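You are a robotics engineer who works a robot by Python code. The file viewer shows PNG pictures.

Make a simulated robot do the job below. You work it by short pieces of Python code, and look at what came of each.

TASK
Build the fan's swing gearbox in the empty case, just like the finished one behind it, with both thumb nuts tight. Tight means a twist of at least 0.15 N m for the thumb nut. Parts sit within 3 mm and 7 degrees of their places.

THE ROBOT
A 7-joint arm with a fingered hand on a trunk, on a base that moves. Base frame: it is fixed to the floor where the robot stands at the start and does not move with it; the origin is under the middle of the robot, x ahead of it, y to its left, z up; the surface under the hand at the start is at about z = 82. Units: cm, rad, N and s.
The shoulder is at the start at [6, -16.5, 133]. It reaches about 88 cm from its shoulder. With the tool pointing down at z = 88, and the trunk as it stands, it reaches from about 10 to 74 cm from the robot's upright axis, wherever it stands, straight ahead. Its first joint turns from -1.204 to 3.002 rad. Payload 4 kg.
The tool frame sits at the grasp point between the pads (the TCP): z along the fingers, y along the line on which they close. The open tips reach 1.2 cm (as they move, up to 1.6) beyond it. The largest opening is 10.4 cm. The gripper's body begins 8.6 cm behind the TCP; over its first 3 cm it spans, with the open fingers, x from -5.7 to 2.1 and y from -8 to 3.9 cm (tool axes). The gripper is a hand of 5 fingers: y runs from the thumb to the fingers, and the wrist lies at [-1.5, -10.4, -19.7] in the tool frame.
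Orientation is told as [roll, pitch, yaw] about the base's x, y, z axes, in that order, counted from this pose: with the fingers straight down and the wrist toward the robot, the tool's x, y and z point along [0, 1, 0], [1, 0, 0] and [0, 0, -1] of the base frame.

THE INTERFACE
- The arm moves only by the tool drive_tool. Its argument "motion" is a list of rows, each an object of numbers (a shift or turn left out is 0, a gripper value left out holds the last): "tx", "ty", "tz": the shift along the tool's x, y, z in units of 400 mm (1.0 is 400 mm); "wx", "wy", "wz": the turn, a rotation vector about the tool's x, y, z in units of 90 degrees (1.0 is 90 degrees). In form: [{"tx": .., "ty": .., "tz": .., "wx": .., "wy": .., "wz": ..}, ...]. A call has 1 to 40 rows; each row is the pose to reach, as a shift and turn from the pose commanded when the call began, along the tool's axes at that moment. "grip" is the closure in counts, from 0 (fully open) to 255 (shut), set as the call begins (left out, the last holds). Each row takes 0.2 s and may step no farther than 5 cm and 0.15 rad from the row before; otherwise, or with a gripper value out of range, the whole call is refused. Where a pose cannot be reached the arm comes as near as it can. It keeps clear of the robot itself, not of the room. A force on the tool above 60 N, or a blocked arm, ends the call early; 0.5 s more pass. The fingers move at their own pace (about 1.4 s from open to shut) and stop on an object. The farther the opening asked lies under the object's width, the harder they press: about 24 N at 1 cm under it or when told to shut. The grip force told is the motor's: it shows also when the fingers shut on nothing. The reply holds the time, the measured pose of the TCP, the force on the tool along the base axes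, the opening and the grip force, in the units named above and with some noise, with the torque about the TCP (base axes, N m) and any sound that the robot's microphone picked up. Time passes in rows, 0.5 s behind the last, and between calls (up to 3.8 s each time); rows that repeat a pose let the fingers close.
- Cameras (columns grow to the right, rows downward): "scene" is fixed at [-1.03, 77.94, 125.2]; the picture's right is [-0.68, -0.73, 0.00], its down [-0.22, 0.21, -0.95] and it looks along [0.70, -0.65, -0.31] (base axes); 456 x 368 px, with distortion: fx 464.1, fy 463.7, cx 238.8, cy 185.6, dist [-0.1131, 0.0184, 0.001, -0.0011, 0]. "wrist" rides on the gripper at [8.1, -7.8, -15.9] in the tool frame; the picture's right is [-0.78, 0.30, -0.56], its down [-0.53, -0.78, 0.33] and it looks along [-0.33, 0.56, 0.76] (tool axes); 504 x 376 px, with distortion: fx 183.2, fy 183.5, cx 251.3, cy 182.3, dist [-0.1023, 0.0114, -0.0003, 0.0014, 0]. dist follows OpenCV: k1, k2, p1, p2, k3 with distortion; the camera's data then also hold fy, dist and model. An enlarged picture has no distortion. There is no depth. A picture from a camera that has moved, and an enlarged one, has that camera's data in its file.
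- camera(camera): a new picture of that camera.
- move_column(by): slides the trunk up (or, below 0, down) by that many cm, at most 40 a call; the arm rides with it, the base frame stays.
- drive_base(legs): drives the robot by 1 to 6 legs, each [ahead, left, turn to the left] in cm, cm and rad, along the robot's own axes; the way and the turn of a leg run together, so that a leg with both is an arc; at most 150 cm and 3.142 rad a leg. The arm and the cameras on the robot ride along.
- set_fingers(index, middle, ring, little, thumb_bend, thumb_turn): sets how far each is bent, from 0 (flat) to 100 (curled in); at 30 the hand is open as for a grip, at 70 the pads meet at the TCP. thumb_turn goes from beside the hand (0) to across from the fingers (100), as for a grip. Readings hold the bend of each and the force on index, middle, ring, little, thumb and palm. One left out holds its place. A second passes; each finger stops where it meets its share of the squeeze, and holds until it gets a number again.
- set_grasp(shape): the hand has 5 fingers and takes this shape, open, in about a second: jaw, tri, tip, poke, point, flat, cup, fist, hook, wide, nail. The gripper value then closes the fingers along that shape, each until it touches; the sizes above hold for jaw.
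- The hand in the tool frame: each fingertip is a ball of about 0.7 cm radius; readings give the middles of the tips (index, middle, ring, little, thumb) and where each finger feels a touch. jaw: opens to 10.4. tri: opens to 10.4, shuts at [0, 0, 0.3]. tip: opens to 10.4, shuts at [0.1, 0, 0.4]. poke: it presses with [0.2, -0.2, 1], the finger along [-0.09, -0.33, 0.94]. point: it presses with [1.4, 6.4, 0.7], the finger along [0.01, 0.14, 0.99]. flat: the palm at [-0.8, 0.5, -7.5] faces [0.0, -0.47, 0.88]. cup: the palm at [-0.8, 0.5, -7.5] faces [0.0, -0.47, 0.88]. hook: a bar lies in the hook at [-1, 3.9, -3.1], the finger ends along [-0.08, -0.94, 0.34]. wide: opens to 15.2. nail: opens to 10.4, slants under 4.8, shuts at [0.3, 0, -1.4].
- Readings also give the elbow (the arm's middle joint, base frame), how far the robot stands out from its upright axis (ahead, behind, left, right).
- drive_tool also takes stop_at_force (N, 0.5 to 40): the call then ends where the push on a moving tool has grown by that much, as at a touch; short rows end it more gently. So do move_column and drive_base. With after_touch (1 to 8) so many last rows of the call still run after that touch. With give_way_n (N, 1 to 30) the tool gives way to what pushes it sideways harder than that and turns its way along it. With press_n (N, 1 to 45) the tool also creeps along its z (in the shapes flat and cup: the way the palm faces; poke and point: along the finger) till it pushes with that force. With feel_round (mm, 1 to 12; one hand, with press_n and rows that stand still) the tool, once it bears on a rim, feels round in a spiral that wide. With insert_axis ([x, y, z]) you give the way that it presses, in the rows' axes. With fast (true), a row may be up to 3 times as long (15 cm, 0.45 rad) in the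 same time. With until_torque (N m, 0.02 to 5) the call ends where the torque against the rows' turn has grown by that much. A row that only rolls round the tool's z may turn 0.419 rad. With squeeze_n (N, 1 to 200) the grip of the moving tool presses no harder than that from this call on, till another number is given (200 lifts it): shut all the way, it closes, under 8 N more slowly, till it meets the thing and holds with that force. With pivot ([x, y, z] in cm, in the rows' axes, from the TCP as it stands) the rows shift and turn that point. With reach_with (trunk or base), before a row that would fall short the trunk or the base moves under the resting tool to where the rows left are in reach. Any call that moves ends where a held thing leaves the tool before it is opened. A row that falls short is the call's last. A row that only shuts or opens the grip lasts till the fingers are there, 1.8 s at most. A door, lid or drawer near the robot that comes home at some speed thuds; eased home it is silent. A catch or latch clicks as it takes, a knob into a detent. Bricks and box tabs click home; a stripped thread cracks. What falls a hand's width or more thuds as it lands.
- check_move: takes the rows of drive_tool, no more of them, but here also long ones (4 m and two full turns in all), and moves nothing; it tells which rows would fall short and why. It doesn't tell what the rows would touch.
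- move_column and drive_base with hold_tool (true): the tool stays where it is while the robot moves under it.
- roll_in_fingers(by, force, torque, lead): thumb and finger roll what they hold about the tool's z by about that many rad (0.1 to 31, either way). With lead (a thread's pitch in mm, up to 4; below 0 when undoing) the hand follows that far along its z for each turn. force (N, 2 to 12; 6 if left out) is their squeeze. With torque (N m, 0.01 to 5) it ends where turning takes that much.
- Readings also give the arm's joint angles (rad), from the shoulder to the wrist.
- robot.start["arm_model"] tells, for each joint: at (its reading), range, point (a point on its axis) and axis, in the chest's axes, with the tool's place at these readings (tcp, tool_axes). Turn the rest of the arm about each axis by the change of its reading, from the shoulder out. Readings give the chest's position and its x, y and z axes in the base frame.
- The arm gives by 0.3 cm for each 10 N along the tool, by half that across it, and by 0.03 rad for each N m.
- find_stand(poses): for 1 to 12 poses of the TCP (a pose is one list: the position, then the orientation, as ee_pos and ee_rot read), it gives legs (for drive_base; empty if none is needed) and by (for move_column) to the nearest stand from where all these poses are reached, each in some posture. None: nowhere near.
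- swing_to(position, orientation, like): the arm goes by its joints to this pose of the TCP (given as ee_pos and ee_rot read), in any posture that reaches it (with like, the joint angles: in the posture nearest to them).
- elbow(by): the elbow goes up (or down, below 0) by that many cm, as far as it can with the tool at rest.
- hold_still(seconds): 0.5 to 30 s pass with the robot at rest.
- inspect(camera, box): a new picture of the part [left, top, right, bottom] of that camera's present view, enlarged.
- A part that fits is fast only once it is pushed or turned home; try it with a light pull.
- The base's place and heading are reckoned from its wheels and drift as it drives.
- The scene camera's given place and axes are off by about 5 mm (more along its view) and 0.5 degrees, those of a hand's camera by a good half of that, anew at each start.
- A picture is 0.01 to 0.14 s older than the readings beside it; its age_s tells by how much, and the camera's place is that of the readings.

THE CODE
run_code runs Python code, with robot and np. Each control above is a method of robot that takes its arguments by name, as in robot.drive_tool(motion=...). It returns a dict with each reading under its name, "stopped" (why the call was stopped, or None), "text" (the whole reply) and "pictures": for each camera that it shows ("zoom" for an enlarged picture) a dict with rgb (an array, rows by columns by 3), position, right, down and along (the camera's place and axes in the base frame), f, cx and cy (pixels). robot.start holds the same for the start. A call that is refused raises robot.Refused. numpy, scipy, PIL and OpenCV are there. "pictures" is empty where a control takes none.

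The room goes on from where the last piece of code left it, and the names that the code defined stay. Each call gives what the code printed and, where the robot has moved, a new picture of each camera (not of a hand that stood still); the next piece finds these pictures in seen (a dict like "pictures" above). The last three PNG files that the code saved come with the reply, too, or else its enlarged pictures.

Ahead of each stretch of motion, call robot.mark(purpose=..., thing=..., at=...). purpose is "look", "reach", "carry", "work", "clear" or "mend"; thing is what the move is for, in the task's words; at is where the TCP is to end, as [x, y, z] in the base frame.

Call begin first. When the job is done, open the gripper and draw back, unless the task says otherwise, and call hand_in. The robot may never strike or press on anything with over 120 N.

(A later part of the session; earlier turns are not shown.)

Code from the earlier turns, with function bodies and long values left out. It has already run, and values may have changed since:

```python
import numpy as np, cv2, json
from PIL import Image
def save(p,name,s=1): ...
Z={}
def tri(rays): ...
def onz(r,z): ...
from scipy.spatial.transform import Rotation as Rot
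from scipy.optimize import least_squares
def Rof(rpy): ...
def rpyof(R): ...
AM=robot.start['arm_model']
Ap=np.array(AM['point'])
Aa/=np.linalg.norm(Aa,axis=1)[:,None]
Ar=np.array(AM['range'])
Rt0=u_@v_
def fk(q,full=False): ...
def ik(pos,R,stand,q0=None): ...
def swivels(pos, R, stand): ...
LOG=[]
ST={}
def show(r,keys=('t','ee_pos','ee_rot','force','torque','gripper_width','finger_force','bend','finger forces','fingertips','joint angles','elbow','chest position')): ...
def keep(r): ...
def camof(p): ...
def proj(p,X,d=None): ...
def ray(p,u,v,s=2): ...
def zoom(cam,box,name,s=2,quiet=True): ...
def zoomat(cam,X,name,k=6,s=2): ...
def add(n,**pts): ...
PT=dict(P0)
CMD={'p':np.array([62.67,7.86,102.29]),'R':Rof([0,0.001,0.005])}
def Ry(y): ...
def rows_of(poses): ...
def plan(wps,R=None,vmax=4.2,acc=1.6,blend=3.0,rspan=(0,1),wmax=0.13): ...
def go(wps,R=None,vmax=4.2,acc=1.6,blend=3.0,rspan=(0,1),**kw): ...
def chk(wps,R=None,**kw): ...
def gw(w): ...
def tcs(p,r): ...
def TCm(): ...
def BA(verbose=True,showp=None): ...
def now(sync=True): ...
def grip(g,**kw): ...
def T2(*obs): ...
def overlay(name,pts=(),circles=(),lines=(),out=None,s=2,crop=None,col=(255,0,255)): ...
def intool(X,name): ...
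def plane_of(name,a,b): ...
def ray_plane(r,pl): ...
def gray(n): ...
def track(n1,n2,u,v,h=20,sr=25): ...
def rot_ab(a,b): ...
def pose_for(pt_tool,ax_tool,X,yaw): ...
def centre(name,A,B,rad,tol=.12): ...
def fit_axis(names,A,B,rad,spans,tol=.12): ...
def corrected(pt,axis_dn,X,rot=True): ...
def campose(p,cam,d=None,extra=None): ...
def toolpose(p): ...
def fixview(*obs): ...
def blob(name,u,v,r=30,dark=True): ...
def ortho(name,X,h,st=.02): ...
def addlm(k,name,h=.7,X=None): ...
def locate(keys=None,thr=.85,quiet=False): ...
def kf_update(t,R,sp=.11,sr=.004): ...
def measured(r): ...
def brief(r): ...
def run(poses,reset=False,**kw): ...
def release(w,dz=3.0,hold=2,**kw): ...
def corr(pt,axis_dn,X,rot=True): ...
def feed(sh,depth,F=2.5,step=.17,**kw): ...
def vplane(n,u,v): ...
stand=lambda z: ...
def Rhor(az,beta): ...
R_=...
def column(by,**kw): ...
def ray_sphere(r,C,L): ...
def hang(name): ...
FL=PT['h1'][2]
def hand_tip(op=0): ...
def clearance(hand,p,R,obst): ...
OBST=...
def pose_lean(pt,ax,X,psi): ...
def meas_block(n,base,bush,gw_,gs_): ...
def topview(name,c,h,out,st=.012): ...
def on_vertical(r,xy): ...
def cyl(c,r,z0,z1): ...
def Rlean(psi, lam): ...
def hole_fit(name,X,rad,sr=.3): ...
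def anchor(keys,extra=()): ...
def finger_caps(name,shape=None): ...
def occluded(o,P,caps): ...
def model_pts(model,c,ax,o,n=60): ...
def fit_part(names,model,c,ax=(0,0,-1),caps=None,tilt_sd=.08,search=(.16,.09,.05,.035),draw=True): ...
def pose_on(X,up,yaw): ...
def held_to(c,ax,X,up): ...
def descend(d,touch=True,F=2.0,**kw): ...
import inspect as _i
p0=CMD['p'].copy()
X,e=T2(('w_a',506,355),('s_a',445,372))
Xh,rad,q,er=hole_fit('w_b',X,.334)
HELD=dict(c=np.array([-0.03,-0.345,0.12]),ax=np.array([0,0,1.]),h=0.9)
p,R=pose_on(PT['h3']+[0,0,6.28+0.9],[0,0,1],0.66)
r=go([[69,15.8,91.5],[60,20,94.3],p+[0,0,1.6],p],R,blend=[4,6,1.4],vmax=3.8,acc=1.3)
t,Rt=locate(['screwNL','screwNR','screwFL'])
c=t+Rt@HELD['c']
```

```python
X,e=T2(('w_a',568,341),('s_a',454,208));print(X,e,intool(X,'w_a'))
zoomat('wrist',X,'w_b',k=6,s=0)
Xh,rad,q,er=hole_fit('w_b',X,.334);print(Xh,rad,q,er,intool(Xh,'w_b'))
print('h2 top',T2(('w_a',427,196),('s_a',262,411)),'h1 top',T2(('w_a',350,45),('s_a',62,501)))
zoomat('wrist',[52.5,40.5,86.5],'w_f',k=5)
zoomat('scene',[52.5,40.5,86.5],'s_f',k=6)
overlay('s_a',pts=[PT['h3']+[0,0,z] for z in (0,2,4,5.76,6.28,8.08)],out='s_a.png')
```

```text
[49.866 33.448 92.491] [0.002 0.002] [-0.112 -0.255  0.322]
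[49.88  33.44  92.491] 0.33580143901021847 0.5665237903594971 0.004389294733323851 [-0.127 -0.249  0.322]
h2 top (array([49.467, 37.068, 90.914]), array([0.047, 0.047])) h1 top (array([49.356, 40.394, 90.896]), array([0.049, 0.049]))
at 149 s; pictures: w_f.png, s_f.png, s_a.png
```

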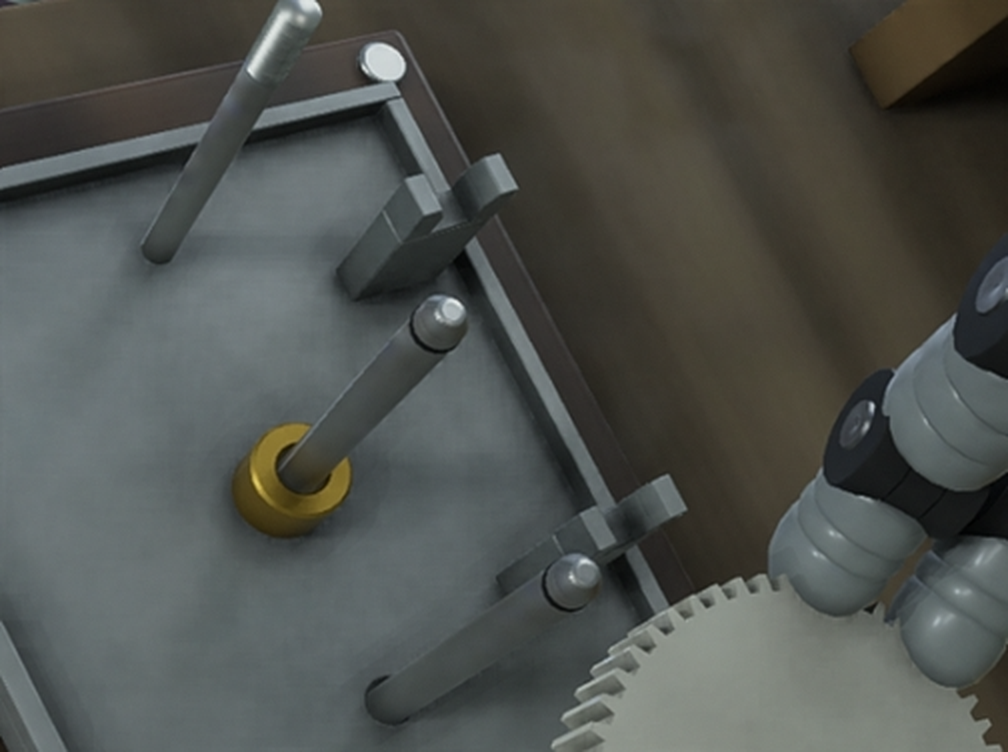

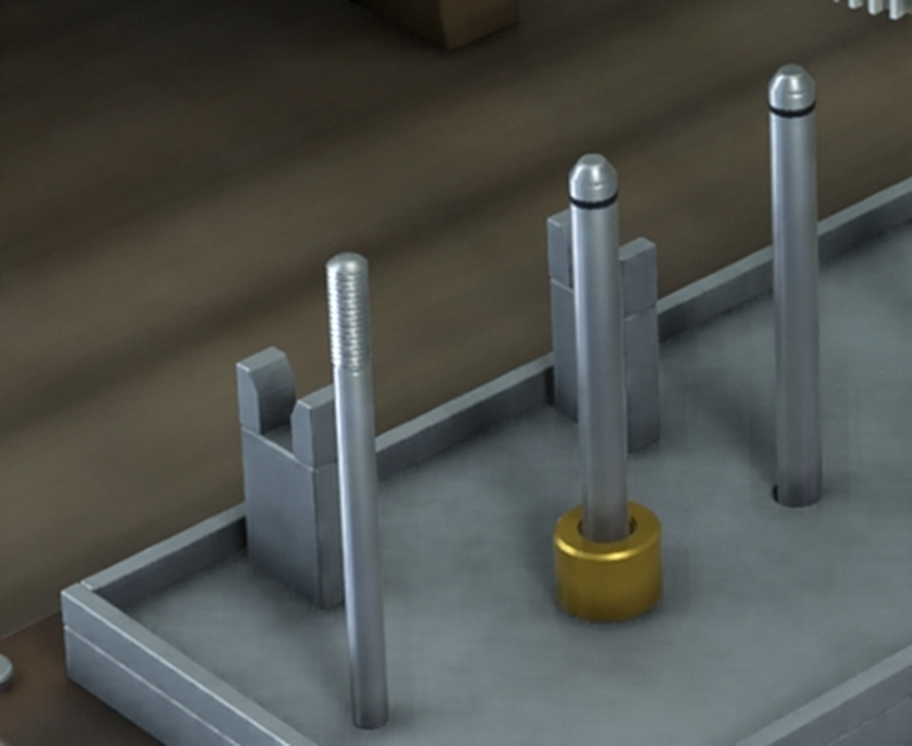

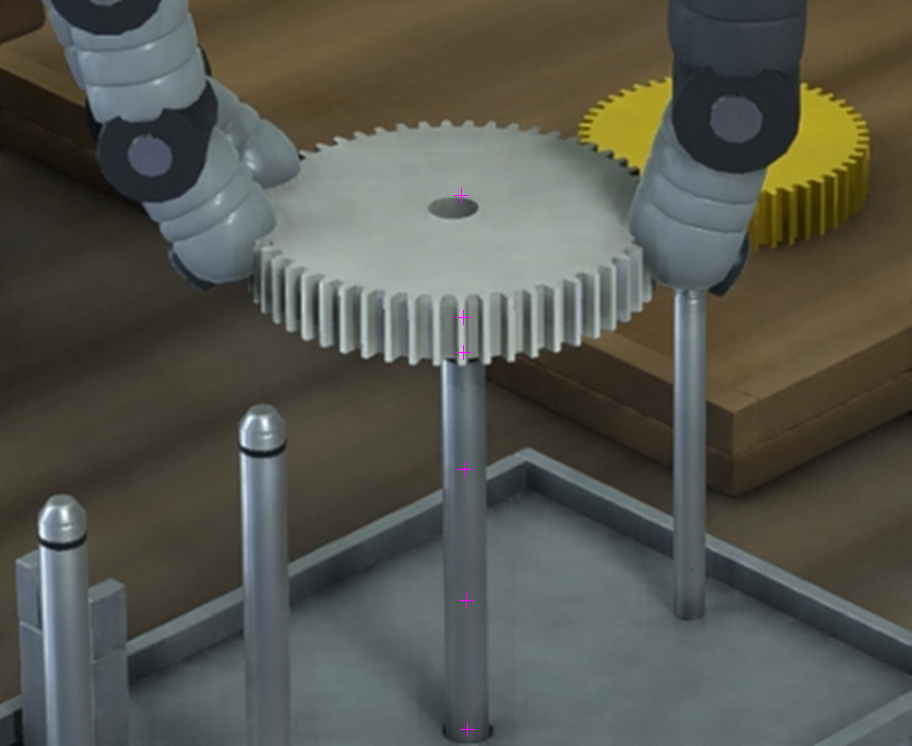

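```python
for k,o in dict(fLb=(499,173,262,358),fLf=(423.5,195,322,396),fRb=(669,496,570,214),fRf=(598,528,633,247)).items():
    Xf,e=T2(('w_f',o[0],o[1]),('s_f',o[2],o[3]));print(k,Xf.round(2),e);PT[k]=Xf
print('studL top',T2(('w_f',302,5),('s_f',347,260)))
print('rim',T2(('w_f',397,84),('s_f',64,590)))
def hand_tri(op,opt=None):
    opt=op if opt is None else opt
    I=[((0.87,0.7+op,0.42),.62),((0.95,1.6+op*.8,-.85),.72),((1.1,2.5+op*.6,-3.0),.85),((1.2,3.0,-7.3),.95)]
    M=[((-0.9,0.7+op,0.42),.62),((-.9,1.6+op*.8,-.85),.72),((-.85,2.6+op*.6,-3.2),.85),((-.8,3.0,-8),.95)]
    T=[((0.02,-.9-opt,0.28),.73),((0,-1.75-opt*.8,-1.45),.85),((0,-2.9-opt*.5,-4.6),1.0),((.3,-3,-9),1.6)]
    Rg=[((-2.7,2.5,-8.3),.9),((-2.5,2.3,-4.3),.8),((-2.5,0,-4.6),.72),((-2.45,-.65,-5.9),.6)]
    L=[((-4.8,2,-9),1.),((-4.3,1.5,-5.5),.75),((-3.9,-.2,-5.5),.65),((-3.6,-.7,-6.6),.55)]
    return {'index':I,'middle':M,'thumb':T,'ring':Rg,'little':L}
print(OBST)
OB={'h1':(PT['h1'],.3,FL+6.3),'h2':(PT['h2'],.3,FL+6.3),'h3':(PT['h3'],.3,FL+6.3),'sL':(PT['studLb'],.26,FL+6.6),'sR':(PT['studRb'],.26,FL+6.6)}
for k in ('fLb','fLf','fRb','fRf'): OB[k]=(PT[k],.38,PT[k][2])
HELD['c']=np.array([-.11,-.26,.3])
for yaw in (.4,.5,.66,.8):
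    p,R=pose_on(PT['h3'],[0,0,1],yaw)
    print(yaw,p.round(2),[{k:clearance({k:v},p,R,OB) for k,v in hand_tri(op,op+.4).items()} for op in (2.05,2.6)])
```

```text
fLb [53.04 43.16 87.61] [0.003 0.003]
fLf [51.78 43.09 87.58] [0.002 0.002]
fRb [53.31 37.95 87.6 ] [0.005 0.005]
fRf [52.01 37.88 87.61] [0.005 0.005]
studL top (array([49.246, 44.28 , 91.088]), array([0.015, 0.015]))
rim (array([53.724, 45.917, 85.048]), array([0.021, 0.021]))
{'h2': (array([49.615, 37.078, 84.584]), 0.29, np.float64(90.78515396813334)), 'h3': (array([49.802, 33.368, 84.586]), 0.29, np.float64(90.78515396813334)), 'sL': (array([49.263, 44.268, 84.585]), 0.25, np.float64(91.08515396813334)), 'sR': (array([50.025, 28.972, 84.583]), 0.25, np.float64(91.08515396813334)), 'fL': ((52.4, 43.2), 0.8, np.float64(87.88515396813334)), 'fR': ((52.7, 37.9), 0.8, np.float64(87.88515396813334))}
0.4 [50.   33.57 85.79] [{'index': (0.95, 'index', 'fRb'), 'middle': (2.19, 'middle', 'h3'), 'thumb': (2.06, 'thumb', 'h3'), 'ring': (1.31, 'ring', 'sR'), 'little': (0.67, 'little', 'sR')}, {'index': (0.77, 'index', 'fRb'), 'middle': (2.55, 'middle', 'fRb'), 'thumb': (2.27, 'thumb', 'h3'), 'ring': (1.31, 'ring', 'sR'), 'little': (0.67, 'little', 'sR')}]
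0.5 [49.98 33.59 85.79] [{'index': (0.64, 'index', 'fRf'), 'middle': (2.19, 'middle', 'h3'), 'thumb': (2.06, 'thumb', 'h3'), 'ring': (1.38, 'ring', 'h3'), 'little': (1.02, 'little', 'sR')}, {'index': (0.5, 'index', 'fRb'), 'middle': (2.13, 'middle', 'fRb'), 'thumb': (2.27, 'thumb', 'h3'), 'ring': (1.38, 'ring', 'h3'), 'little': (1.02, 'little', 'sR')}]
0.66 [49.94 33.61 85.79] [{'index': (0.16, 'index', 'fRf'), 'middle': (1.68, 'middle', 'fRb'), 'thumb': (2.06, 'thumb', 'h3'), 'ring': (1.38, 'ring', 'h3'), 'little': (1.57, 'little', 'sR')}, {'index': (-0.01, 'index', 'fRf'), 'middle': (1.48, 'middle', 'fRb'), 'thumb': (2.27, 'thumb', 'h3'), 'ring': (1.38, 'ring', 'h3'), 'little': (1.57, 'little', 'sR')}]
0.8 [49.9  33.63 85.79] [{'index': (-0.05, 'index', 'fRf'), 'middle': (1.24, 'middle', 'fRb'), 'thumb': (2.06, 'thumb', 'h3'), 'ring': (1.38, 'ring', 'h3'), 'little': (2.04, 'little', 'sR')}, {'index': (-0.37, 'index', 'fRf'), 'middle': (0.96, 'middle', 'fRb'), 'thumb': (2.1, 'thumb', 'sR'), 'ring': (1.38, 'ring', 'h3'), 'little': (2.04, 'little', 'sR')}]
at 149 s; pictures: none, as the robot has not moved
```

```python
def slide_on(c,X,D,dyaw=0,F=2.5,ax=None,step=.5,extra=.12,lat_over=.6,yaw_from=2.0,yaw_to=None,slow=None,**kw):
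    """held part (measured top centre c) goes onto the vertical through X and sinks by D"""
    p0,R0=CMD['p'].copy(),CMD['R'].copy();c=np.array(c,float);lat=np.r_[np.array(X)[:2]-c[:2],0]
    rv=np.zeros(3) if ax is None else Rot.from_matrix(rot_ab(ax,[0,0,-1])).as_rotvec()
    yaw_to=D-2.5 if yaw_to is None else yaw_to
    zs=[.15,.4,.65,.9,1.15,1.4,1.7]+list(np.arange(2.1,D-.6,step))
    zs=[z for z in zs if z<D-.5]+[D-.4,D-.2,D-.05]+([D+extra/2,D+extra] if extra else [])
    ps=[]
    for z in zs:
        f=min(1,z/lat_over);g=np.clip((z-yaw_from)/max(yaw_to-yaw_from,.1),0,1)
        Q=Rot.from_rotvec([0,0,dyaw*g]).as_matrix()@Rot.from_rotvec(rv*f).as_matrix()
        ps.append((c+lat*f-[0,0,z]+Q@(p0-c),Q@R0))
    return run(ps,stop_at_force=F,**kw)
c=np.array([49.873,33.444,92.491])
robot.mark(purpose='carry',thing='white gear',at=[49.97,33.6,85.8])
r=slide_on(c,PT['h3']+[-.02,0,0],c[2]-0.9-FL,dyaw=-.11,F=2.5)
print(r['stopped'])
t,Rt=locate(['screwNL','screwNR','screwFL'])
c=t+Rt@HELD['c'];print(c)
zoomat('wrist',c+[0,0,0],'w_a',k=3)
zoomat('scene',c+[0,0,1.5],'s_a',k=6)
```

```text
aim [50.   33.55 85.66] [ 0.   -0.    0.55] | meas [49.97 33.56 85.78] [ 0.002 -0.002  0.552] | cmd [50.   33.55 85.78]
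   t 154.0 F [-0.2, 0.2, 0.4] T [-0.02, 0.05, -0.01] w 4.39 ff 5.9 [2.3, 3.0, 0.0, 0.0, 6.2, 0.1] cz 124.04 ['touch: [[0.79, 2.13, 0.4], [-0.81, 2.22, 0.42], -, -, [-0.14, -2.96, 0.34]]', "stopped in row 21: the force on the tool changed by as much as was asked; the commanded pose now lies on the row's line, as far along as the tool got"]
   tips [[0.85, 2.7, 0.42], [-0.94, 2.75, 0.41], [-2.51, -0.44, -6.51], [-3.75, -0.44, -7.03], [0.04, -3.36, 0.29]]
stopped in row 21: the force on the tool changed by as much as was asked; the commanded pose now lies on the row's line, as far along as the tool got
  used ['screwNL', 'screwNR', 'screwFL'] view 67 [-0.0293, -0.015, 0.0086, -0.0006, 0.0002, 0.0008] res [0.3, 0.2, 0.0, 0.2, -0.4, -0.4]
  tool [49.985 33.495 85.822] [ 0.003 -0.     0.554]
[49.821 33.266 85.521]
at 154 s; pictures: scene, wrist, w_a.png, s_a.png
```

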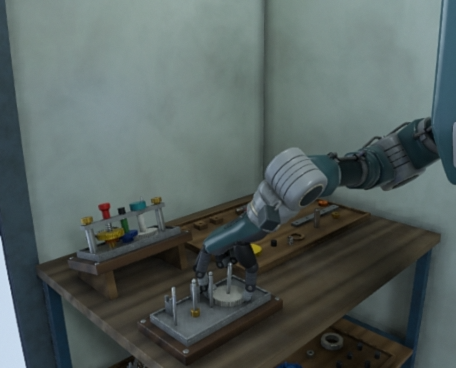

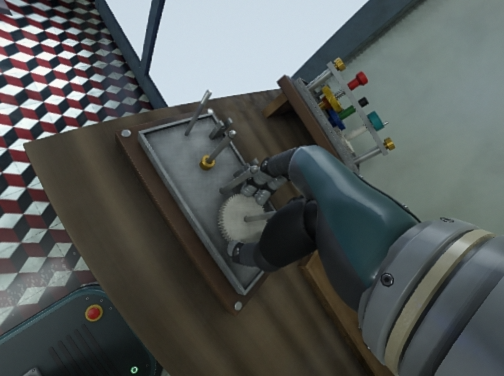

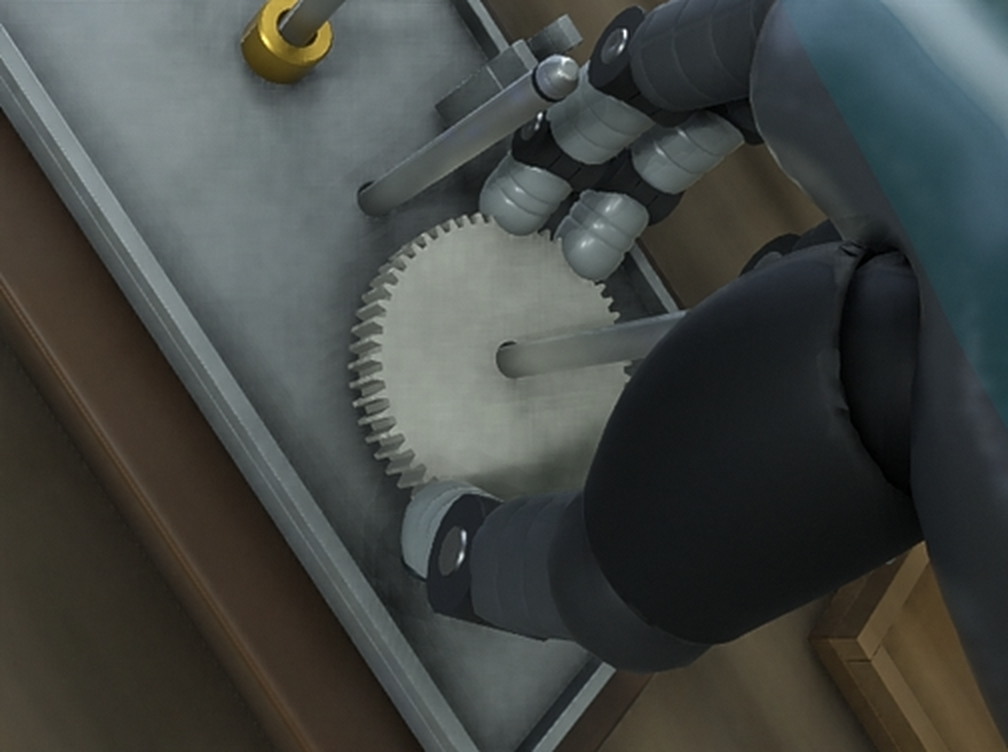

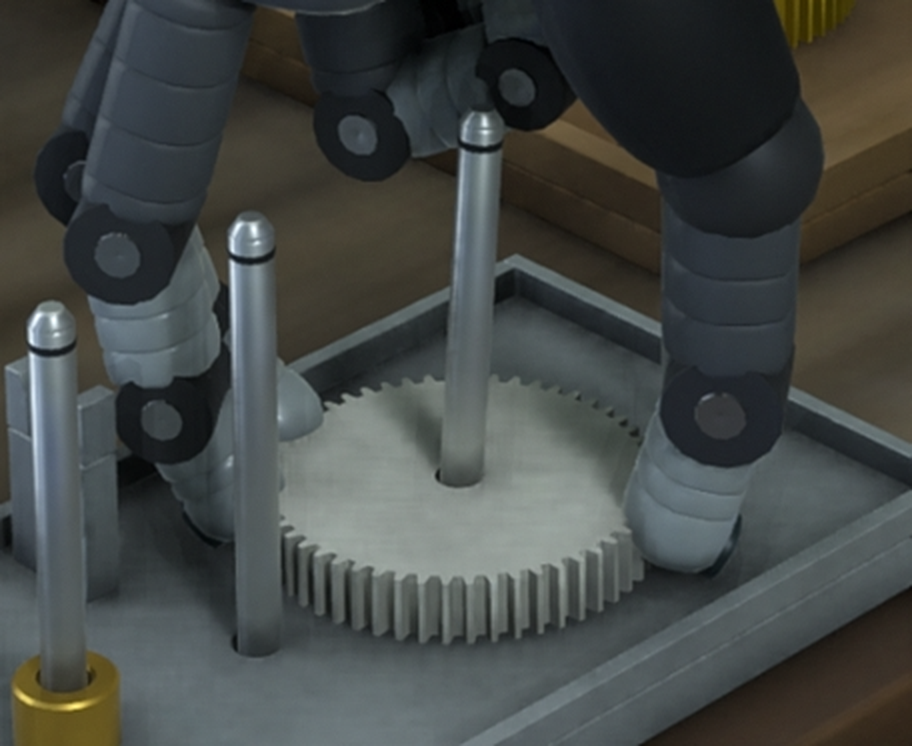

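```python
zoomat('wrist',c+[0,0,1.2],'w_b',k=6)
```

```text
at 154 s; pictures: w_b.png
```

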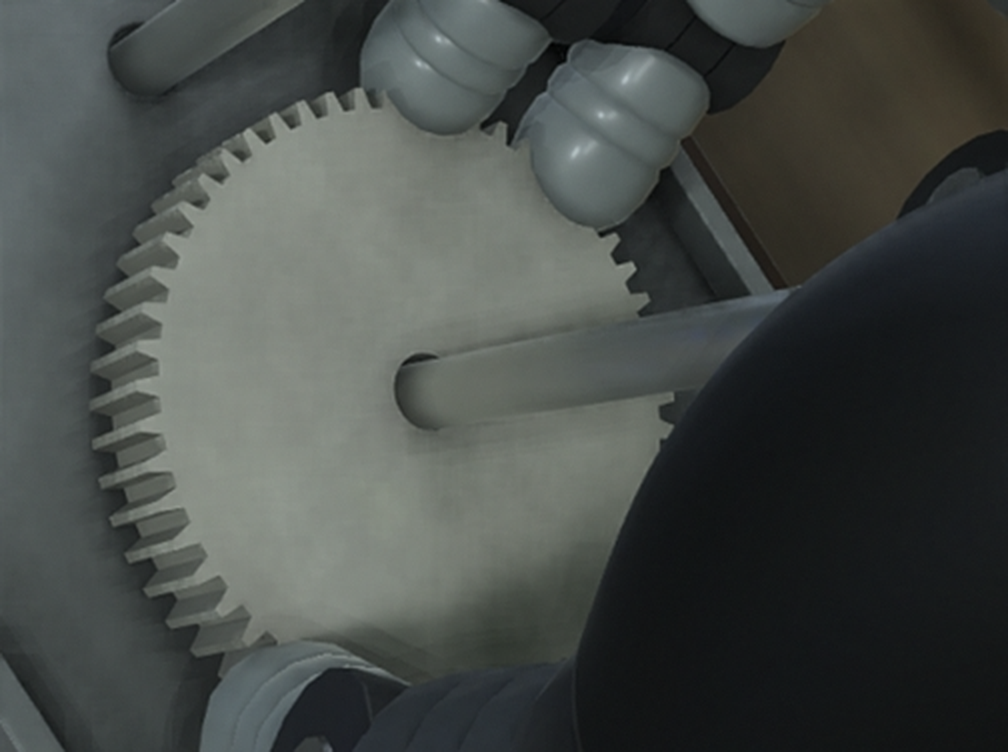

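```python
def axis2(pl1,pl2):
    d=np.cross(pl1[1],pl2[1]);d/=np.linalg.norm(d);d*=np.sign(d[2])
    def at(z): return np.linalg.solve(np.array([pl1[1],pl2[1],[0,0,1]]),[pl1[1]@pl1[0],pl2[1]@pl2[0],z])
    return d,at
d,at=axis2(plane_of('w_b',(440,393.5),(700,347.5)),plane_of('s_a',(480.5,150),(462.5,470)))
print(d,np.degrees(np.arccos(d[2])),[ (at(FL+z)-PT['h3']).round(3) for z in (-.8,0,.9,6.28)])
print(T2(('w_b',426,391),('s_a',459.5,475)))
```

```text
[ 0.016 -0.096  0.995] 5.5793080059350695 [array([-0.032,  0.049, -0.801]), array([-0.02 , -0.029, -0.001]), array([-0.006, -0.115,  0.899]), array([ 0.079, -0.634,  6.279])]
(array([49.824, 33.282, 85.497]), array([0.004, 0.004]))
at 154 s; pictures: none, as the robot has not moved
```

```python
robot.mark(purpose='carry',thing='white gear',at=[49.96,33.7,85.8])
p0=CMD['p'].copy();R=CMD['R']
r=run([(p0+[-.02,.08,.02],R),(p0+[-.04,.15,.02],R)])
t,Rt=locate(['screwNL','screwNR','screwFL'])
c=t+Rt@HELD['c'];print(c)
zoomat('wrist',c+[0,0,1.2],'w_b',k=6)
zoomat('scene',c+[0,0,1.5],'s_a',k=6)
```

```text
aim [49.96 33.7  85.8 ] [ 0.   -0.    0.55] | meas [49.96 33.74 85.86] [ 0.003 -0.003  0.553] | cmd [49.96 33.7  85.8 ]
   t 155.2 F [-0.1, -1.2, 0.2] T [-0.04, 0.03, -0.02] w 4.36 ff 6.1 [2.5, 3.2, 0.0, 0.1, 6.0, 0.0] cz 124.04 ['touch: [[0.79, 2.13, 0.47], [-0.88, 2.19, 0.42], -, -, [-0.13, -2.89, 0.45]]']
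   tips [[1.01, 2.73, 0.48], [-0.98, 2.73, 0.41], [-2.51, -0.44, -6.51], [-3.75, -0.44, -7.03], [0.04, -3.36, 0.29]]
  used ['screwNL', 'screwNR', 'screwFL'] view 68 [-0.0197, -0.042, 0.0099, -0.001, 0.0, -0.0002] res [0.5, 0.2, -0.0, 0.3, -0.5, -0.4]
  tool [49.941 33.69  85.842] [ 0.002 -0.002  0.553]
[49.778 33.461 85.542]
at 155 s; pictures: scene, wrist, w_b.png, s_a.png
```

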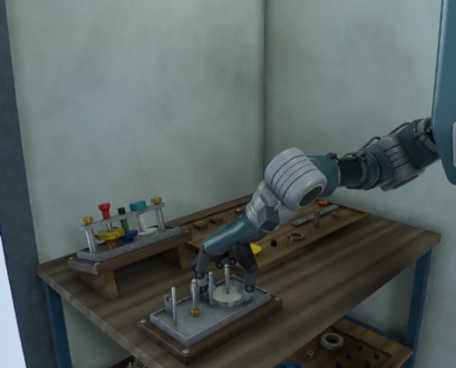

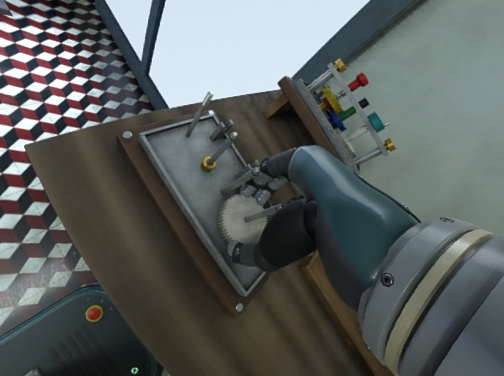

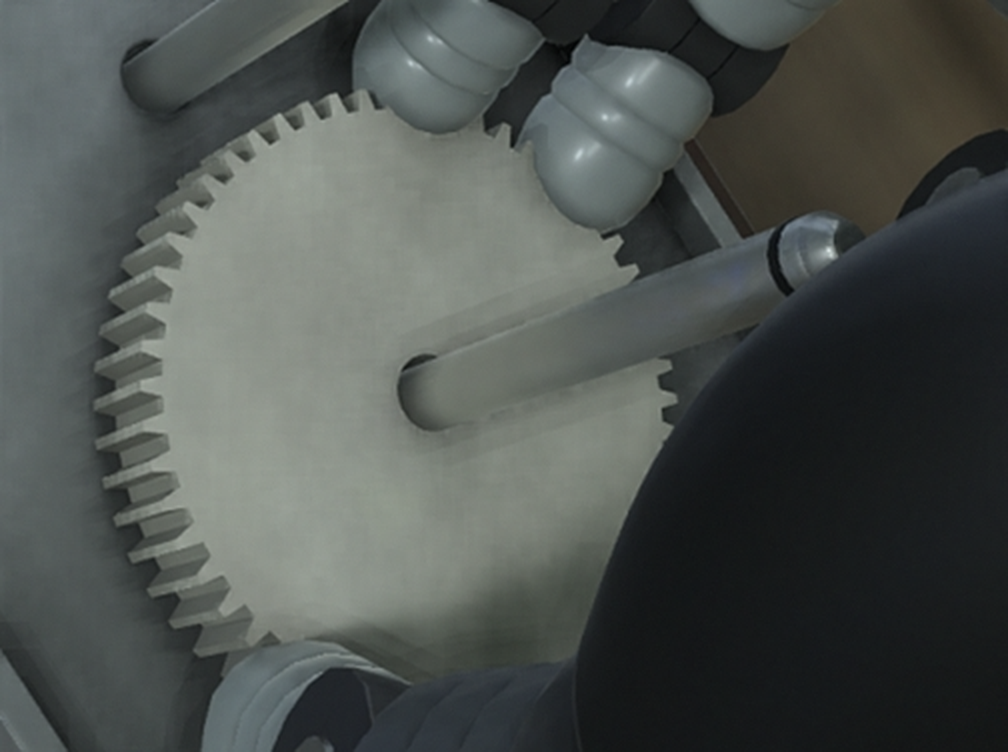

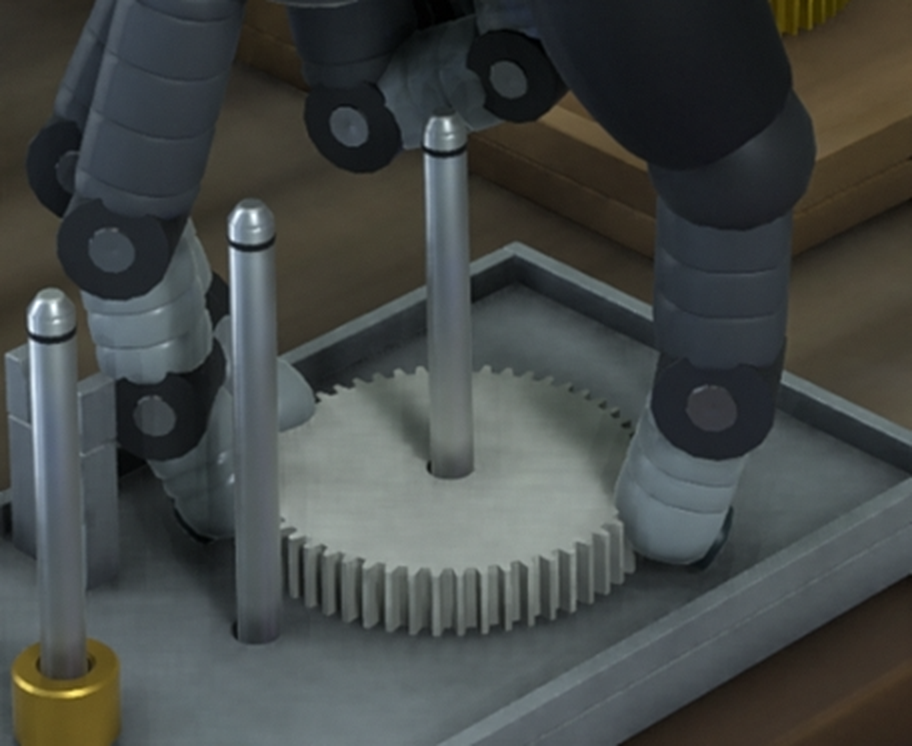

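```python
t,Rt=toolpose(Z['w_b'])
def on_toolx(name,u,v,x,t,Rt): return Rt.T@(ray_plane(ray(Z[name],u,v),(t+Rt[:,0]*x,Rt[:,0]))-t)
for k,(u,v,x) in dict(ringPIP=(348,125,-1.85),ringDIP=(510,75,-1.85),idxPIP=(110,250,1.85),idxDIP=(153,415,1.65),thIP=(712,407,.85),midPIP=(65,170,0)).items(): print(k,on_toolx('s_a',u,v,x,t,Rt).round(2))
print(Ar.round(2))
def hand_tri(op,opt=None):
    opt=op if opt is None else opt
    I=[((0.87,0.7+op,0.42),.62),((0.95,1.6+op*.8,-.95),.7),((1.1,2.7+op*.6,-3.1),.82),((1.2,3.0,-7.3),.95)]
    M=[((-0.9,0.7+op,0.42),.62),((-.9,1.6+op*.8,-.95),.7),((-.85,2.9+op*.6,-3.4),.82),((-.8,3.0,-8),.95)]
    T=[((0.02,-.9-opt,0.28),.73),((0,-1.75-opt*.8,-1.45),.85),((0,-2.9-opt*.5,-4.6),1.0),((.3,-3,-9),1.6)]
    Rg=[((-2.7,2.5,-8.3),.9),((-2.5,2.2,-4.2),.75),((-2.5,-.2,-4.9),.7),((-2.45,-.5,-6.5),.6)]
    L=[((-4.8,2,-9),1.),((-4.3,1.5,-5.5),.75),((-3.9,-.2,-5.7),.65),((-3.7,-.5,-7),.55)]
    return {'index':I,'middle':M,'thumb':T,'ring':Rg,'little':L}
OB['bush']=(PT['h1'],.7,FL+1);OB['white']=(PT['h3'],2.78,FL+.9)
for k in ('fLb','fLf','fRb','fRf'): OB[k]=(PT[k],.34,PT[k][2])
for yaw in np.arange(-1.0,1.7,.15):
    R=Ry(yaw);p=PT['h2']+[0,0,2.05]+R@[0,.15,0]
    print(round(yaw,2),swivels(p+[0,0,7],R,stand(124)),'tri',clearance(hand_tri(1.75,1.85),p,R,OB),'tip',[clearance(hand_tip(1.75),p,Rlean(yaw,l),OB) for l in (-.15,-.3)])
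```

```text
ringPIP [-1.85  1.75 -3.74]
ringDIP [-1.85 -0.61 -4.83]
idxPIP [ 1.85  3.9  -3.41]
idxDIP [ 1.65  3.42 -0.88]
thIP [ 0.85 -4.19 -1.75]
midPIP [ 0.    5.25 -3.48]
[[-1.15  2.97]
 [-0.4   2.57]
 [-2.57  2.57]
 [ 0.03  2.51]
 [-2.86  2.86]
 [-2.01  2.01]
 [-3.    3.  ]]
-1.0 (np.float64(53.4), [2.22, 2.33, 2.32]) tri (-0.06, 'middle', 'h3') tip [(-0.65, 'middle', 'h3'), (-0.8, 'middle', 'h3')]
-0.85 (np.float64(52.0), [2.16, 2.28, 2.28]) tri (-0.46, 'ring', 'h3') tip [(-0.3, 'middle', 'h3'), (-0.92, 'middle', 'h3')]
-0.7 (np.float64(50.4), [2.09, 2.22, 2.24]) tri (-0.77, 'ring', 'h3') tip [(-0.69, 'ring', 'h3'), (-0.48, 'middle', 'h3')]
-0.55 (np.float64(48.9), [2.03, 2.16, 2.18]) tri (-0.48, 'ring', 'h3') tip [(-1.0, 'ring', 'h3'), (-0.48, 'ring', 'h3')]
-0.4 (np.float64(47.4), [1.96, 2.1, 2.12]) tri (-0.17, 'ring', 'h3') tip [(-0.85, 'ring', 'h3'), (-0.75, 'ring', 'h3')]
-0.25 (np.float64(46.0), [1.9, 2.03, 2.05]) tri (-0.26, 'index', 'fRf') tip [(-0.62, 'ring', 'h3'), (-0.9, 'ring', 'h3')]
-0.1 (np.float64(44.7), [1.83, 1.96, 1.97]) tri (-0.62, 'index', 'fRf') tip [(-0.49, 'ring', 'h3'), (-1.02, 'ring', 'h3')]
0.05 (np.float64(43.5), [1.77, 1.88, 1.89]) tri (-0.71, 'index', 'fRf') tip [(-0.44, 'ring', 'h3'), (-0.94, 'ring', 'h3')]
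0.2 (np.float64(42.5), [1.72, 1.81, 1.8]) tri (-0.4, 'index', 'fRf') tip [(-0.73, 'index', 'fRf'), (-0.75, 'index', 'fRf')]
0.35 (np.float64(41.7), [1.68, 1.74, 1.72]) tri (-0.29, 'middle', 'fRb') tip [(-0.59, 'index', 'fRf'), (-0.54, 'index', 'fRf')]
0.5 (np.float64(41.1), [1.64, 1.68, 1.63]) tri (-0.52, 'middle', 'fRb') tip [(-0.23, 'index', 'fRf'), (-0.2, 'index', 'fRf')]
0.65 (np.float64(40.9), [1.62, 1.62, 1.54]) tri (-0.73, 'middle', 'fRf') tip [(0.15, 'index', 'fRf'), (0.17, 'index', 'fRf')]
0.8 (np.float64(40.9), [1.6, 1.57, 1.47]) tri (-0.52, 'middle', 'fRf') tip [(0.14, 'thumb', 'white'), (0.16, 'thumb', 'white')]
0.95 (np.float64(41.2), [1.61, 1.54, 1.4]) tri (-0.16, 'middle', 'fRf') tip [(0.14, 'thumb', 'white'), (-0.11, 'thumb', 'h3')]
1.1 (np.float64(41.8), [1.62, 1.52, 1.35]) tri (-0.25, 'index', 'h1') tip [(-0.03, 'thumb', 'h3'), (-0.64, 'thumb', 'h3')]
1.25 (np.float64(42.6), [1.64, 1.51, 1.32]) tri (-0.74, 'index', 'h1') tip [(-0.57, 'thumb', 'h3'), (-1.12, 'thumb', 'h3')]
1.4 (np.float64(43.6), [1.68, 1.52, 1.3]) tri (-0.77, 'index', 'h1') tip [(-1.04, 'thumb', 'h3'), (-0.97, 'thumb', 'h3')]
1.55 (np.float64(44.8), [1.72, 1.54, 1.31]) tri (-0.97, 'thumb', 'h3') tip [(-1.02, 'index', 'h1'), (-0.9, 'index', 'h1')]
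1.7 (np.float64(46.2), [1.77, 1.58, 1.33]) tri (-0.95, 'thumb', 'h3') tip [(-0.74, 'index', 'h1'), (-0.88, 'index', 'h1')]
at 155 s; pictures: none, as the robot has not moved
```

```python
def swv(L):
    Rc=np.array(L['chest axes']).T;S=np.array(L['chest position'])+Rc@Ap[1]
    w=np.array(L['ee_pos'])+Rof(L['ee_rot'])@Rt0.T@(Ap[5]-np.array(AM['tcp']));n=(w-S)/np.linalg.norm(w-S)
    dn=np.array([0,0,-1.]);dn-=n*(dn@n);dn/=np.linalg.norm(dn);rt=np.cross(dn,n);rt*=1 if rt[1]<0 else -1
    e=np.array(L['elbow'])-S;return S,w,np.arctan2(e@rt,e@dn)
last=None
for i,L in enumerate(LOG):
    if 'elbow' not in L: continue
    if last is None or np.linalg.norm(np.array(L['ee_pos'])-last)>6:
        S,w,s=swv(L);print(i,L['ee_pos'],L['ee_rot'],'el',L['elbow'],'sw %.2f'%s,'d %.0f'%np.linalg.norm(w-S),L['joint angles']);last=np.array(L['ee_pos'])
print(S,np.linalg.norm(Ap[3]-Ap[1]),np.linalg.norm(Ap[5]-Ap[3]),swv(LOG[-1]))
Image.fromarray(np.asarray(robot.camera(camera='scene')['pictures']['scene']['rgb']).astype(np.uint8)).resize((912,736),Image.LANCZOS).save('full.png')
```

```text
0 [62.65, 7.83, 111.17] [0.002, 0.002, 0.007] el [35.92, -1.21, 104.66] sw 0.15 d 36 [0.524, 0.04, -0.258, 2.128, 0.009, -1.997, 0.265]
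1 [62.62, 7.92, 102.25] [0.0, 0.001, 0.005] el [35.72, -1.36, 95.63] sw 0.16 d 36 [0.525, 0.037, -0.258, 2.126, 0.005, -2.0, 0.264]
3 [79.52, 11.07, 92.46] [0.003, 0.001, 0.804] el [43.6, -7.01, 103.85] sw 0.50 d 57 [0.869, 0.216, -0.466, 1.166, 0.792, -1.311, -0.443]
11 [80.13, 15.49, 88.04] [0.006, -0.001, 0.794] el [43.89, -3.65, 103.15] sw 0.47 d 59 [0.86, 0.119, -0.51, 1.035, 0.73, -1.187, -0.442]
15 [49.91, 33.16, 91.67] [-0.007, -0.053, 0.799] el [35.73, -3.34, 95.44] sw 0.58 d 38 [0.55, 0.129, -1.073, 2.04, 0.283, -1.504, 0.469]
19 [79.81, 20.51, 88.11] [-0.008, 0.001, 0.793] el [45.14, -3.5, 104.8] sw 0.67 d 60 [0.935, 0.122, -0.749, 1.009, 0.812, -1.086, -0.283]
21 [49.94, 37.15, 91.43] [-0.003, 0.044, 0.804] el [39.97, -0.11, 98.82] sw 0.71 d 42 [0.709, 0.024, -1.18, 1.874, 0.389, -1.543, 0.585]
25 [86.23, 7.99, 99.09] [0.038, -0.004, -0.903] el [49.25, 0.74, 113.42] sw 0.69 d 63 [1.215, 0.003, -0.763, 0.763, 0.086, -1.618, 1.342]
26 [86.19, 8.14, 87.07] [0.04, -0.004, -0.903] el [49.63, 0.41, 101.38] sw 0.74 d 63 [1.222, 0.01, -0.787, 0.766, 0.112, -1.621, 1.353]
29 [86.18, 8.05, 96.62] [0.038, -0.002, -0.903] el [49.24, 0.68, 112.22] sw 0.70 d 63 [1.189, 0.003, -0.791, 0.742, 0.094, -1.578, 1.372]
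30 [72.0, 18.45, 92.27] [0.002, 0.0, 0.6] el [42.66, -11.23, 104.03] sw 0.86 d 50 [0.874, 0.363, -0.899, 1.555, 0.717, -1.239, 0.269]
32 [80.02, 15.03, 91.41] [1.071, 0.038, -0.381] el [33.6, -7.59, 95.13] sw 0.40 d 53 [0.457, 0.222, -0.363, 1.431, 0.602, -0.653, 1.021]
46 [49.77, 40.7, 91.08] [0.029, 0.03, 0.798] el [43.84, 1.31, 102.78] sw 0.92 d 45 [0.888, 0.0, -1.354, 1.784, 0.494, -1.415, 0.789]
49 [82.55, 20.01, 95.6] [-0.194, -0.003, 1.356] el [49.34, -4.23, 113.31] sw 0.97 d 62 [1.227, 0.162, -1.026, 0.813, 1.377, -1.103, -0.962]
50 [82.46, 20.03, 85.68] [-0.194, -0.003, 1.356] el [49.32, -4.46, 103.92] sw 1.03 d 62 [1.234, 0.168, -1.044, 0.817, 1.391, -1.096, -0.958]
55 [82.61, 20.09, 96.56] [-0.194, -0.003, 1.356] el [49.42, -4.49, 114.16] sw 1.01 d 62 [1.244, 0.164, -1.033, 0.819, 1.386, -1.114, -0.953]
56 [50.77, 39.47, 93.65] [0.013, 0.0, 0.799] el [44.08, 0.45, 103.75] sw 0.91 d 43 [0.913, 0.031, -1.318, 1.84, 0.504, -1.445, 0.771]
60 [72.49, 15.58, 86.05] [0.002, -0.006, 0.703] el [43.5, -15.73, 109.25] sw 1.29 d 52 [1.042, 0.52, -1.312, 1.449, 0.969, -0.859, 0.25]
65 [50.11, 33.79, 92.81] [0.0, -0.003, 0.659] el [45.46, -5.08, 105.85] sw 1.08 d 39 [0.99, 0.187, -1.429, 2.012, 0.492, -1.48, 1.018]
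66 [49.93, 33.61, 85.74] [0.001, -0.004, 0.551] el [42.89, -4.93, 102.51] sw 1.04 d 41 [0.873, 0.19, -1.517, 1.915, 0.314, -1.412, 1.115]
[ 17.     -0.655 124.046] 34.062833117637176 32.06700952692658 (array([ 17.018,  -0.666, 124.043]), array([ 41.823,  26.88 , 105.576]), np.float64(1.0366656164777446))
at 155 s; pictures: full.png
```

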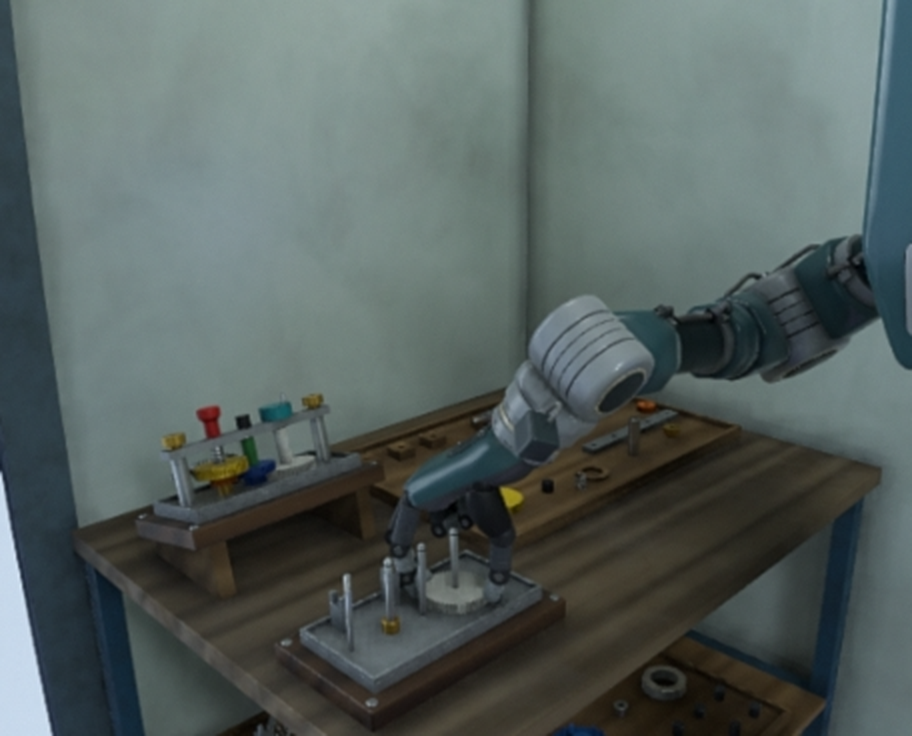

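```python
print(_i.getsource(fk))
def fkall(q):
    """joint points + tool pose, base frame"""
    Rc=np.array(ST['chest axes']).T;o=np.array(ST['chest position'])
    R=np.eye(3);t=np.zeros(3);pts=[]
    for i in range(7):
        pts.append(o+Rc@(R@Ap[i]+t))
        Q=Rot.from_rotvec(Aa[i]*(q[i]-AM['joints'][i]['at'] if 'joints' in AM else q[i]-A0[i])).as_matrix()
        t=t+R@(Ap[i]-Q@Ap[i]);R=R@Q
    return np.array(pts),o+Rc@(R@np.array(AM['tcp'])+t),Rc@R@Rt0
print(AM.keys())
P,t_,R_=fkall(np.array(ST['joint angles']));print(P.round(1),t_,rpyof(R_),ST['elbow'],ST['ee_pos'])
```

```text
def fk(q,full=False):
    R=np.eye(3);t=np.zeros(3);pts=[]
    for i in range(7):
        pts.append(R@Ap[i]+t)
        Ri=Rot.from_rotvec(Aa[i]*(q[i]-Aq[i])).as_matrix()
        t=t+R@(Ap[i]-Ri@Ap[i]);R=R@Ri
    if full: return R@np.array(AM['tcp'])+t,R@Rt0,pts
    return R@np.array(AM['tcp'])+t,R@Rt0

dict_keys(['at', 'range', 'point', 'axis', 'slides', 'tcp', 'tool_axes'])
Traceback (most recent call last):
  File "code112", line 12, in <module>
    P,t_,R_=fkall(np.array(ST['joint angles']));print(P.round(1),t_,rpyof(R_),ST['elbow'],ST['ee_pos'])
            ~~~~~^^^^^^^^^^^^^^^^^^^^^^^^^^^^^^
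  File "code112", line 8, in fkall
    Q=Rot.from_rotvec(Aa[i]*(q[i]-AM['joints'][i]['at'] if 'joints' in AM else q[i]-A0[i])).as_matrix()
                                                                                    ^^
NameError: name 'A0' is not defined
at 155 s; pictures: none, as the robot has not moved
```

```python
def fkall(q):
    Rc=np.array(ST['chest axes']).T;o=np.array(ST['chest position']);t,R,pts=fk(q,True)
    return o+np.array(pts)@Rc.T,o+Rc@t,Rc@R
def sw_of(P):
    S,w=P[1],P[5];n=(w-S)/np.linalg.norm(w-S);dn=np.array([0,0,-1.]);dn-=n*(dn@n);dn/=np.linalg.norm(dn);rt=np.cross(dn,n);rt*=1 if rt[1]<0 else -1
    e=P[3]-S;return np.arctan2(e@rt,e@dn)
def ik_sw(p,R,sw,q0=None):
    q0=np.array([.8,.3,-.4,1.4,.3,-1.3,.3]) if q0 is None else q0
    def f(q):
        P,t,Rq=fkall(q);return np.r_[t-p,20*Rot.from_matrix(Rq@R.T).as_rotvec(),1.0*(sw_of(P)-sw)]
    s=least_squares(f,np.clip(q0,Ar[:,0]+.06,Ar[:,1]-.06),bounds=(Ar[:,0]+.05,Ar[:,1]-.05));return s.x,np.linalg.norm(s.fun[:6])
def simq(poses,q=None):
    q=np.array(ST['joint angles']) if q is None else q.copy();out=[]
    for p,R in poses:
        for it in range(6):
            P,t,Rq=fkall(q);e=np.r_[(p-t)/100,Rot.from_matrix(R@Rq.T).as_rotvec()];J=np.zeros((6,7))
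            for i in range(7):
                d=q.copy();d[i]+=1e-5;_,t2,R2=fkall(d);J[:,i]=np.r_[(t2-t)/100,Rot.from_matrix(R2@Rq.T).as_rotvec()]/1e-5
            q=q+np.linalg.pinv(J)@e*(.5 if it<3 else 1)
        out.append(q.copy())
    return out
# test the least-motion model on logged trips
for a,b in ((56,60),(60,65),(15,19),(19,21)):
    A,B=LOG[a],LOG[b];pa,pb=np.array(A['ee_pos']),np.array(B['ee_pos']);Ra,Rb=Rof(A['ee_rot']),Rof(B['ee_rot']);rv=Rot.from_matrix(Rb@Ra.T).as_rotvec()
    qs=simq([(pa+(pb-pa)*s,Rot.from_rotvec(rv*s).as_matrix()@Ra) for s in np.linspace(0,1,14)],np.array(A['joint angles']))
    print(a,b,qs[-1].round(2),B['joint angles'])
RB=Rlean(-.3,-.18);pB=np.array([73.5,-8.57,91.])
ptop=np.array([50.2,33.2,94.5])
q1=simq([(CMD['p']+(ptop-CMD['p'])*s,CMD['R']) for s in np.linspace(0,1,5)])[-1]
for sw in (0,.2):
    q2,e=ik_sw(pB,RB,sw);print('target',q2.round(2),e,fkall(q2)[0][[3,5]].round(1))
    for s in np.linspace(0,1,9):
        P,t,R=fkall(q1+(q2-q1)*s);print('  ',t.round(1),rpyof(R).round(2),P[3].round(1),P[5].round(1))
```

```text
56 60 [ 0.94  0.49 -1.15  1.43  0.92 -0.93  0.16] [1.042, 0.52, -1.312, 1.449, 0.969, -0.859, 0.25]
60 65 [ 0.97  0.19 -1.41  2.01  0.48 -1.48  0.99] [0.99, 0.187, -1.429, 2.012, 0.492, -1.48, 1.018]
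15 19 [ 0.96  0.13 -0.8   0.98  0.86 -1.06 -0.27] [0.935, 0.122, -0.749, 1.009, 0.812, -1.086, -0.283]
19 21 [ 0.6  -0.02 -1.08  1.87  0.31 -1.58  0.46] [0.709, 0.024, -1.18, 1.874, 0.389, -1.543, 0.585]
target [ 0.48  0.1   0.19  1.64  0.09 -1.46  0.17] 5.7797048036916385e-12 [[ 34.4  -4.4  95. ]
 [ 62.  -10.3 110.1]]
   [50.2 33.2 94.5] [ 0.   -0.    0.55] [ 45.5  -4.3 105.8] [ 42.1  26.5 114.2]
   [55.4 33.3 98.3] [ 0.06 -0.08  0.48] [ 44.6  -4.1 104.3] [ 46.   25.3 117. ]
   [ 60.7  31.3 101.3] [ 0.11 -0.14  0.39] [ 43.5  -4.  102.8] [ 50.   22.9 119.1]
   [ 65.8  27.5 103.2] [ 0.16 -0.18  0.28] [ 42.3  -4.  101.4] [ 53.9  19.3 120.2]
   [ 70.2  22.  103.6] [ 0.19 -0.19  0.17] [ 41.  -4. 100.] [ 57.5  14.6 120.4]
   [ 73.6  15.2 102.5] [ 0.21 -0.17  0.04] [39.5 -4.  98.7] [ 60.3   9.  119.4]
   [75.5  7.5 99.9] [ 0.22 -0.14 -0.07] [38.  -4.1 97.4] [ 62.2   2.8 117.3]
   [75.5 -0.6 96. ] [ 0.21 -0.08 -0.19] [36.3 -4.3 96.2] [ 62.8  -3.7 114.1]
   [73.5 -8.6 91. ] [ 0.18  0.   -0.3 ] [34.4 -4.4 95. ] [ 62.  -10.3 110.1]
target [ 0.46  0.24  0.05  1.64  0.2  -1.44  0.32] 5.026063471815391e-12 [[ 33.6  -8.8  95.4]
 [ 62.  -10.3 110.1]]
   [50.2 33.2 94.5] [ 0.   -0.    0.55] [ 45.5  -4.3 105.8] [ 42.1  26.5 114.2]
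   [55.1 32.7 97.2] [ 0.06 -0.06  0.47] [ 44.4  -4.7 104.2] [ 46.   25.  116.2]
   [60.  30.5 99.2] [ 0.12 -0.09  0.38] [ 43.2  -5.1 102.8] [ 50.   22.5 117.6]
   [ 64.8  26.6 100.3] [ 0.16 -0.12  0.27] [ 41.9  -5.7 101.4] [ 53.9  18.8 118.2]
   [ 69.   21.4 100.4] [ 0.19 -0.12  0.16] [ 40.5  -6.2 100. ] [ 57.3  14.2 118.1]
   [72.2 14.9 99.4] [ 0.21 -0.11  0.04] [39.  -6.8 98.7] [ 60.    8.8 117.1]
   [74.2  7.5 97.4] [ 0.21 -0.09 -0.07] [37.3 -7.5 97.5] [ 61.8   2.8 115.4]
   [74.7 -0.4 94.5] [ 0.2  -0.05 -0.19] [35.5 -8.1 96.4] [ 62.6  -3.6 113. ]
   [73.5 -8.6 91. ] [ 0.18  0.   -0.3 ] [33.6 -8.8 95.4] [ 62.  -10.3 110.1]
at 155 s; pictures: none, as the robot has not moved
```

```python
robot.mark(purpose='clear',thing='white gear',at=[49.8,33.6,94])
p0=CMD['p'].copy();R=CMD['R'];sh=R@[0,-.22,0]
ps=[(p0+sh*.7+[0,0,.02],R),(p0+sh+[0,0,.15],R)]+[(p0+sh+[0,0,z],R) for z in (.6,1.6,3.2,5.2,7.0,8.0,8.4)]
r=run(ps,grip=gw(5.3))
zoomat('scene',[50.5,36,87],'s_c',k=4)
```

```text
aim [49.77 33.58 94.2 ] [ 0.   -0.    0.55] | meas [49.65 33.48 94.11] [ 0.002 -0.003  0.552] | cmd [49.74 33.55 94.16]
   t 157.4 F [-0.1, -0.4, -0.4] T [-0.05, 0.03, -0.01] w 5.37 ff 0.0 [0.0, 0.1, 0.0, 0.0, 0.0, 0.0] cz 124.17 []
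   tips [[0.9, 3.38, 0.36], [-0.9, 3.42, 0.37], [-2.55, -0.74, -5.62], [-3.6, -0.8, -6.15], [-0.06, -3.5, 0.29]]
at 157 s; pictures: scene, wrist, s_c.png
```

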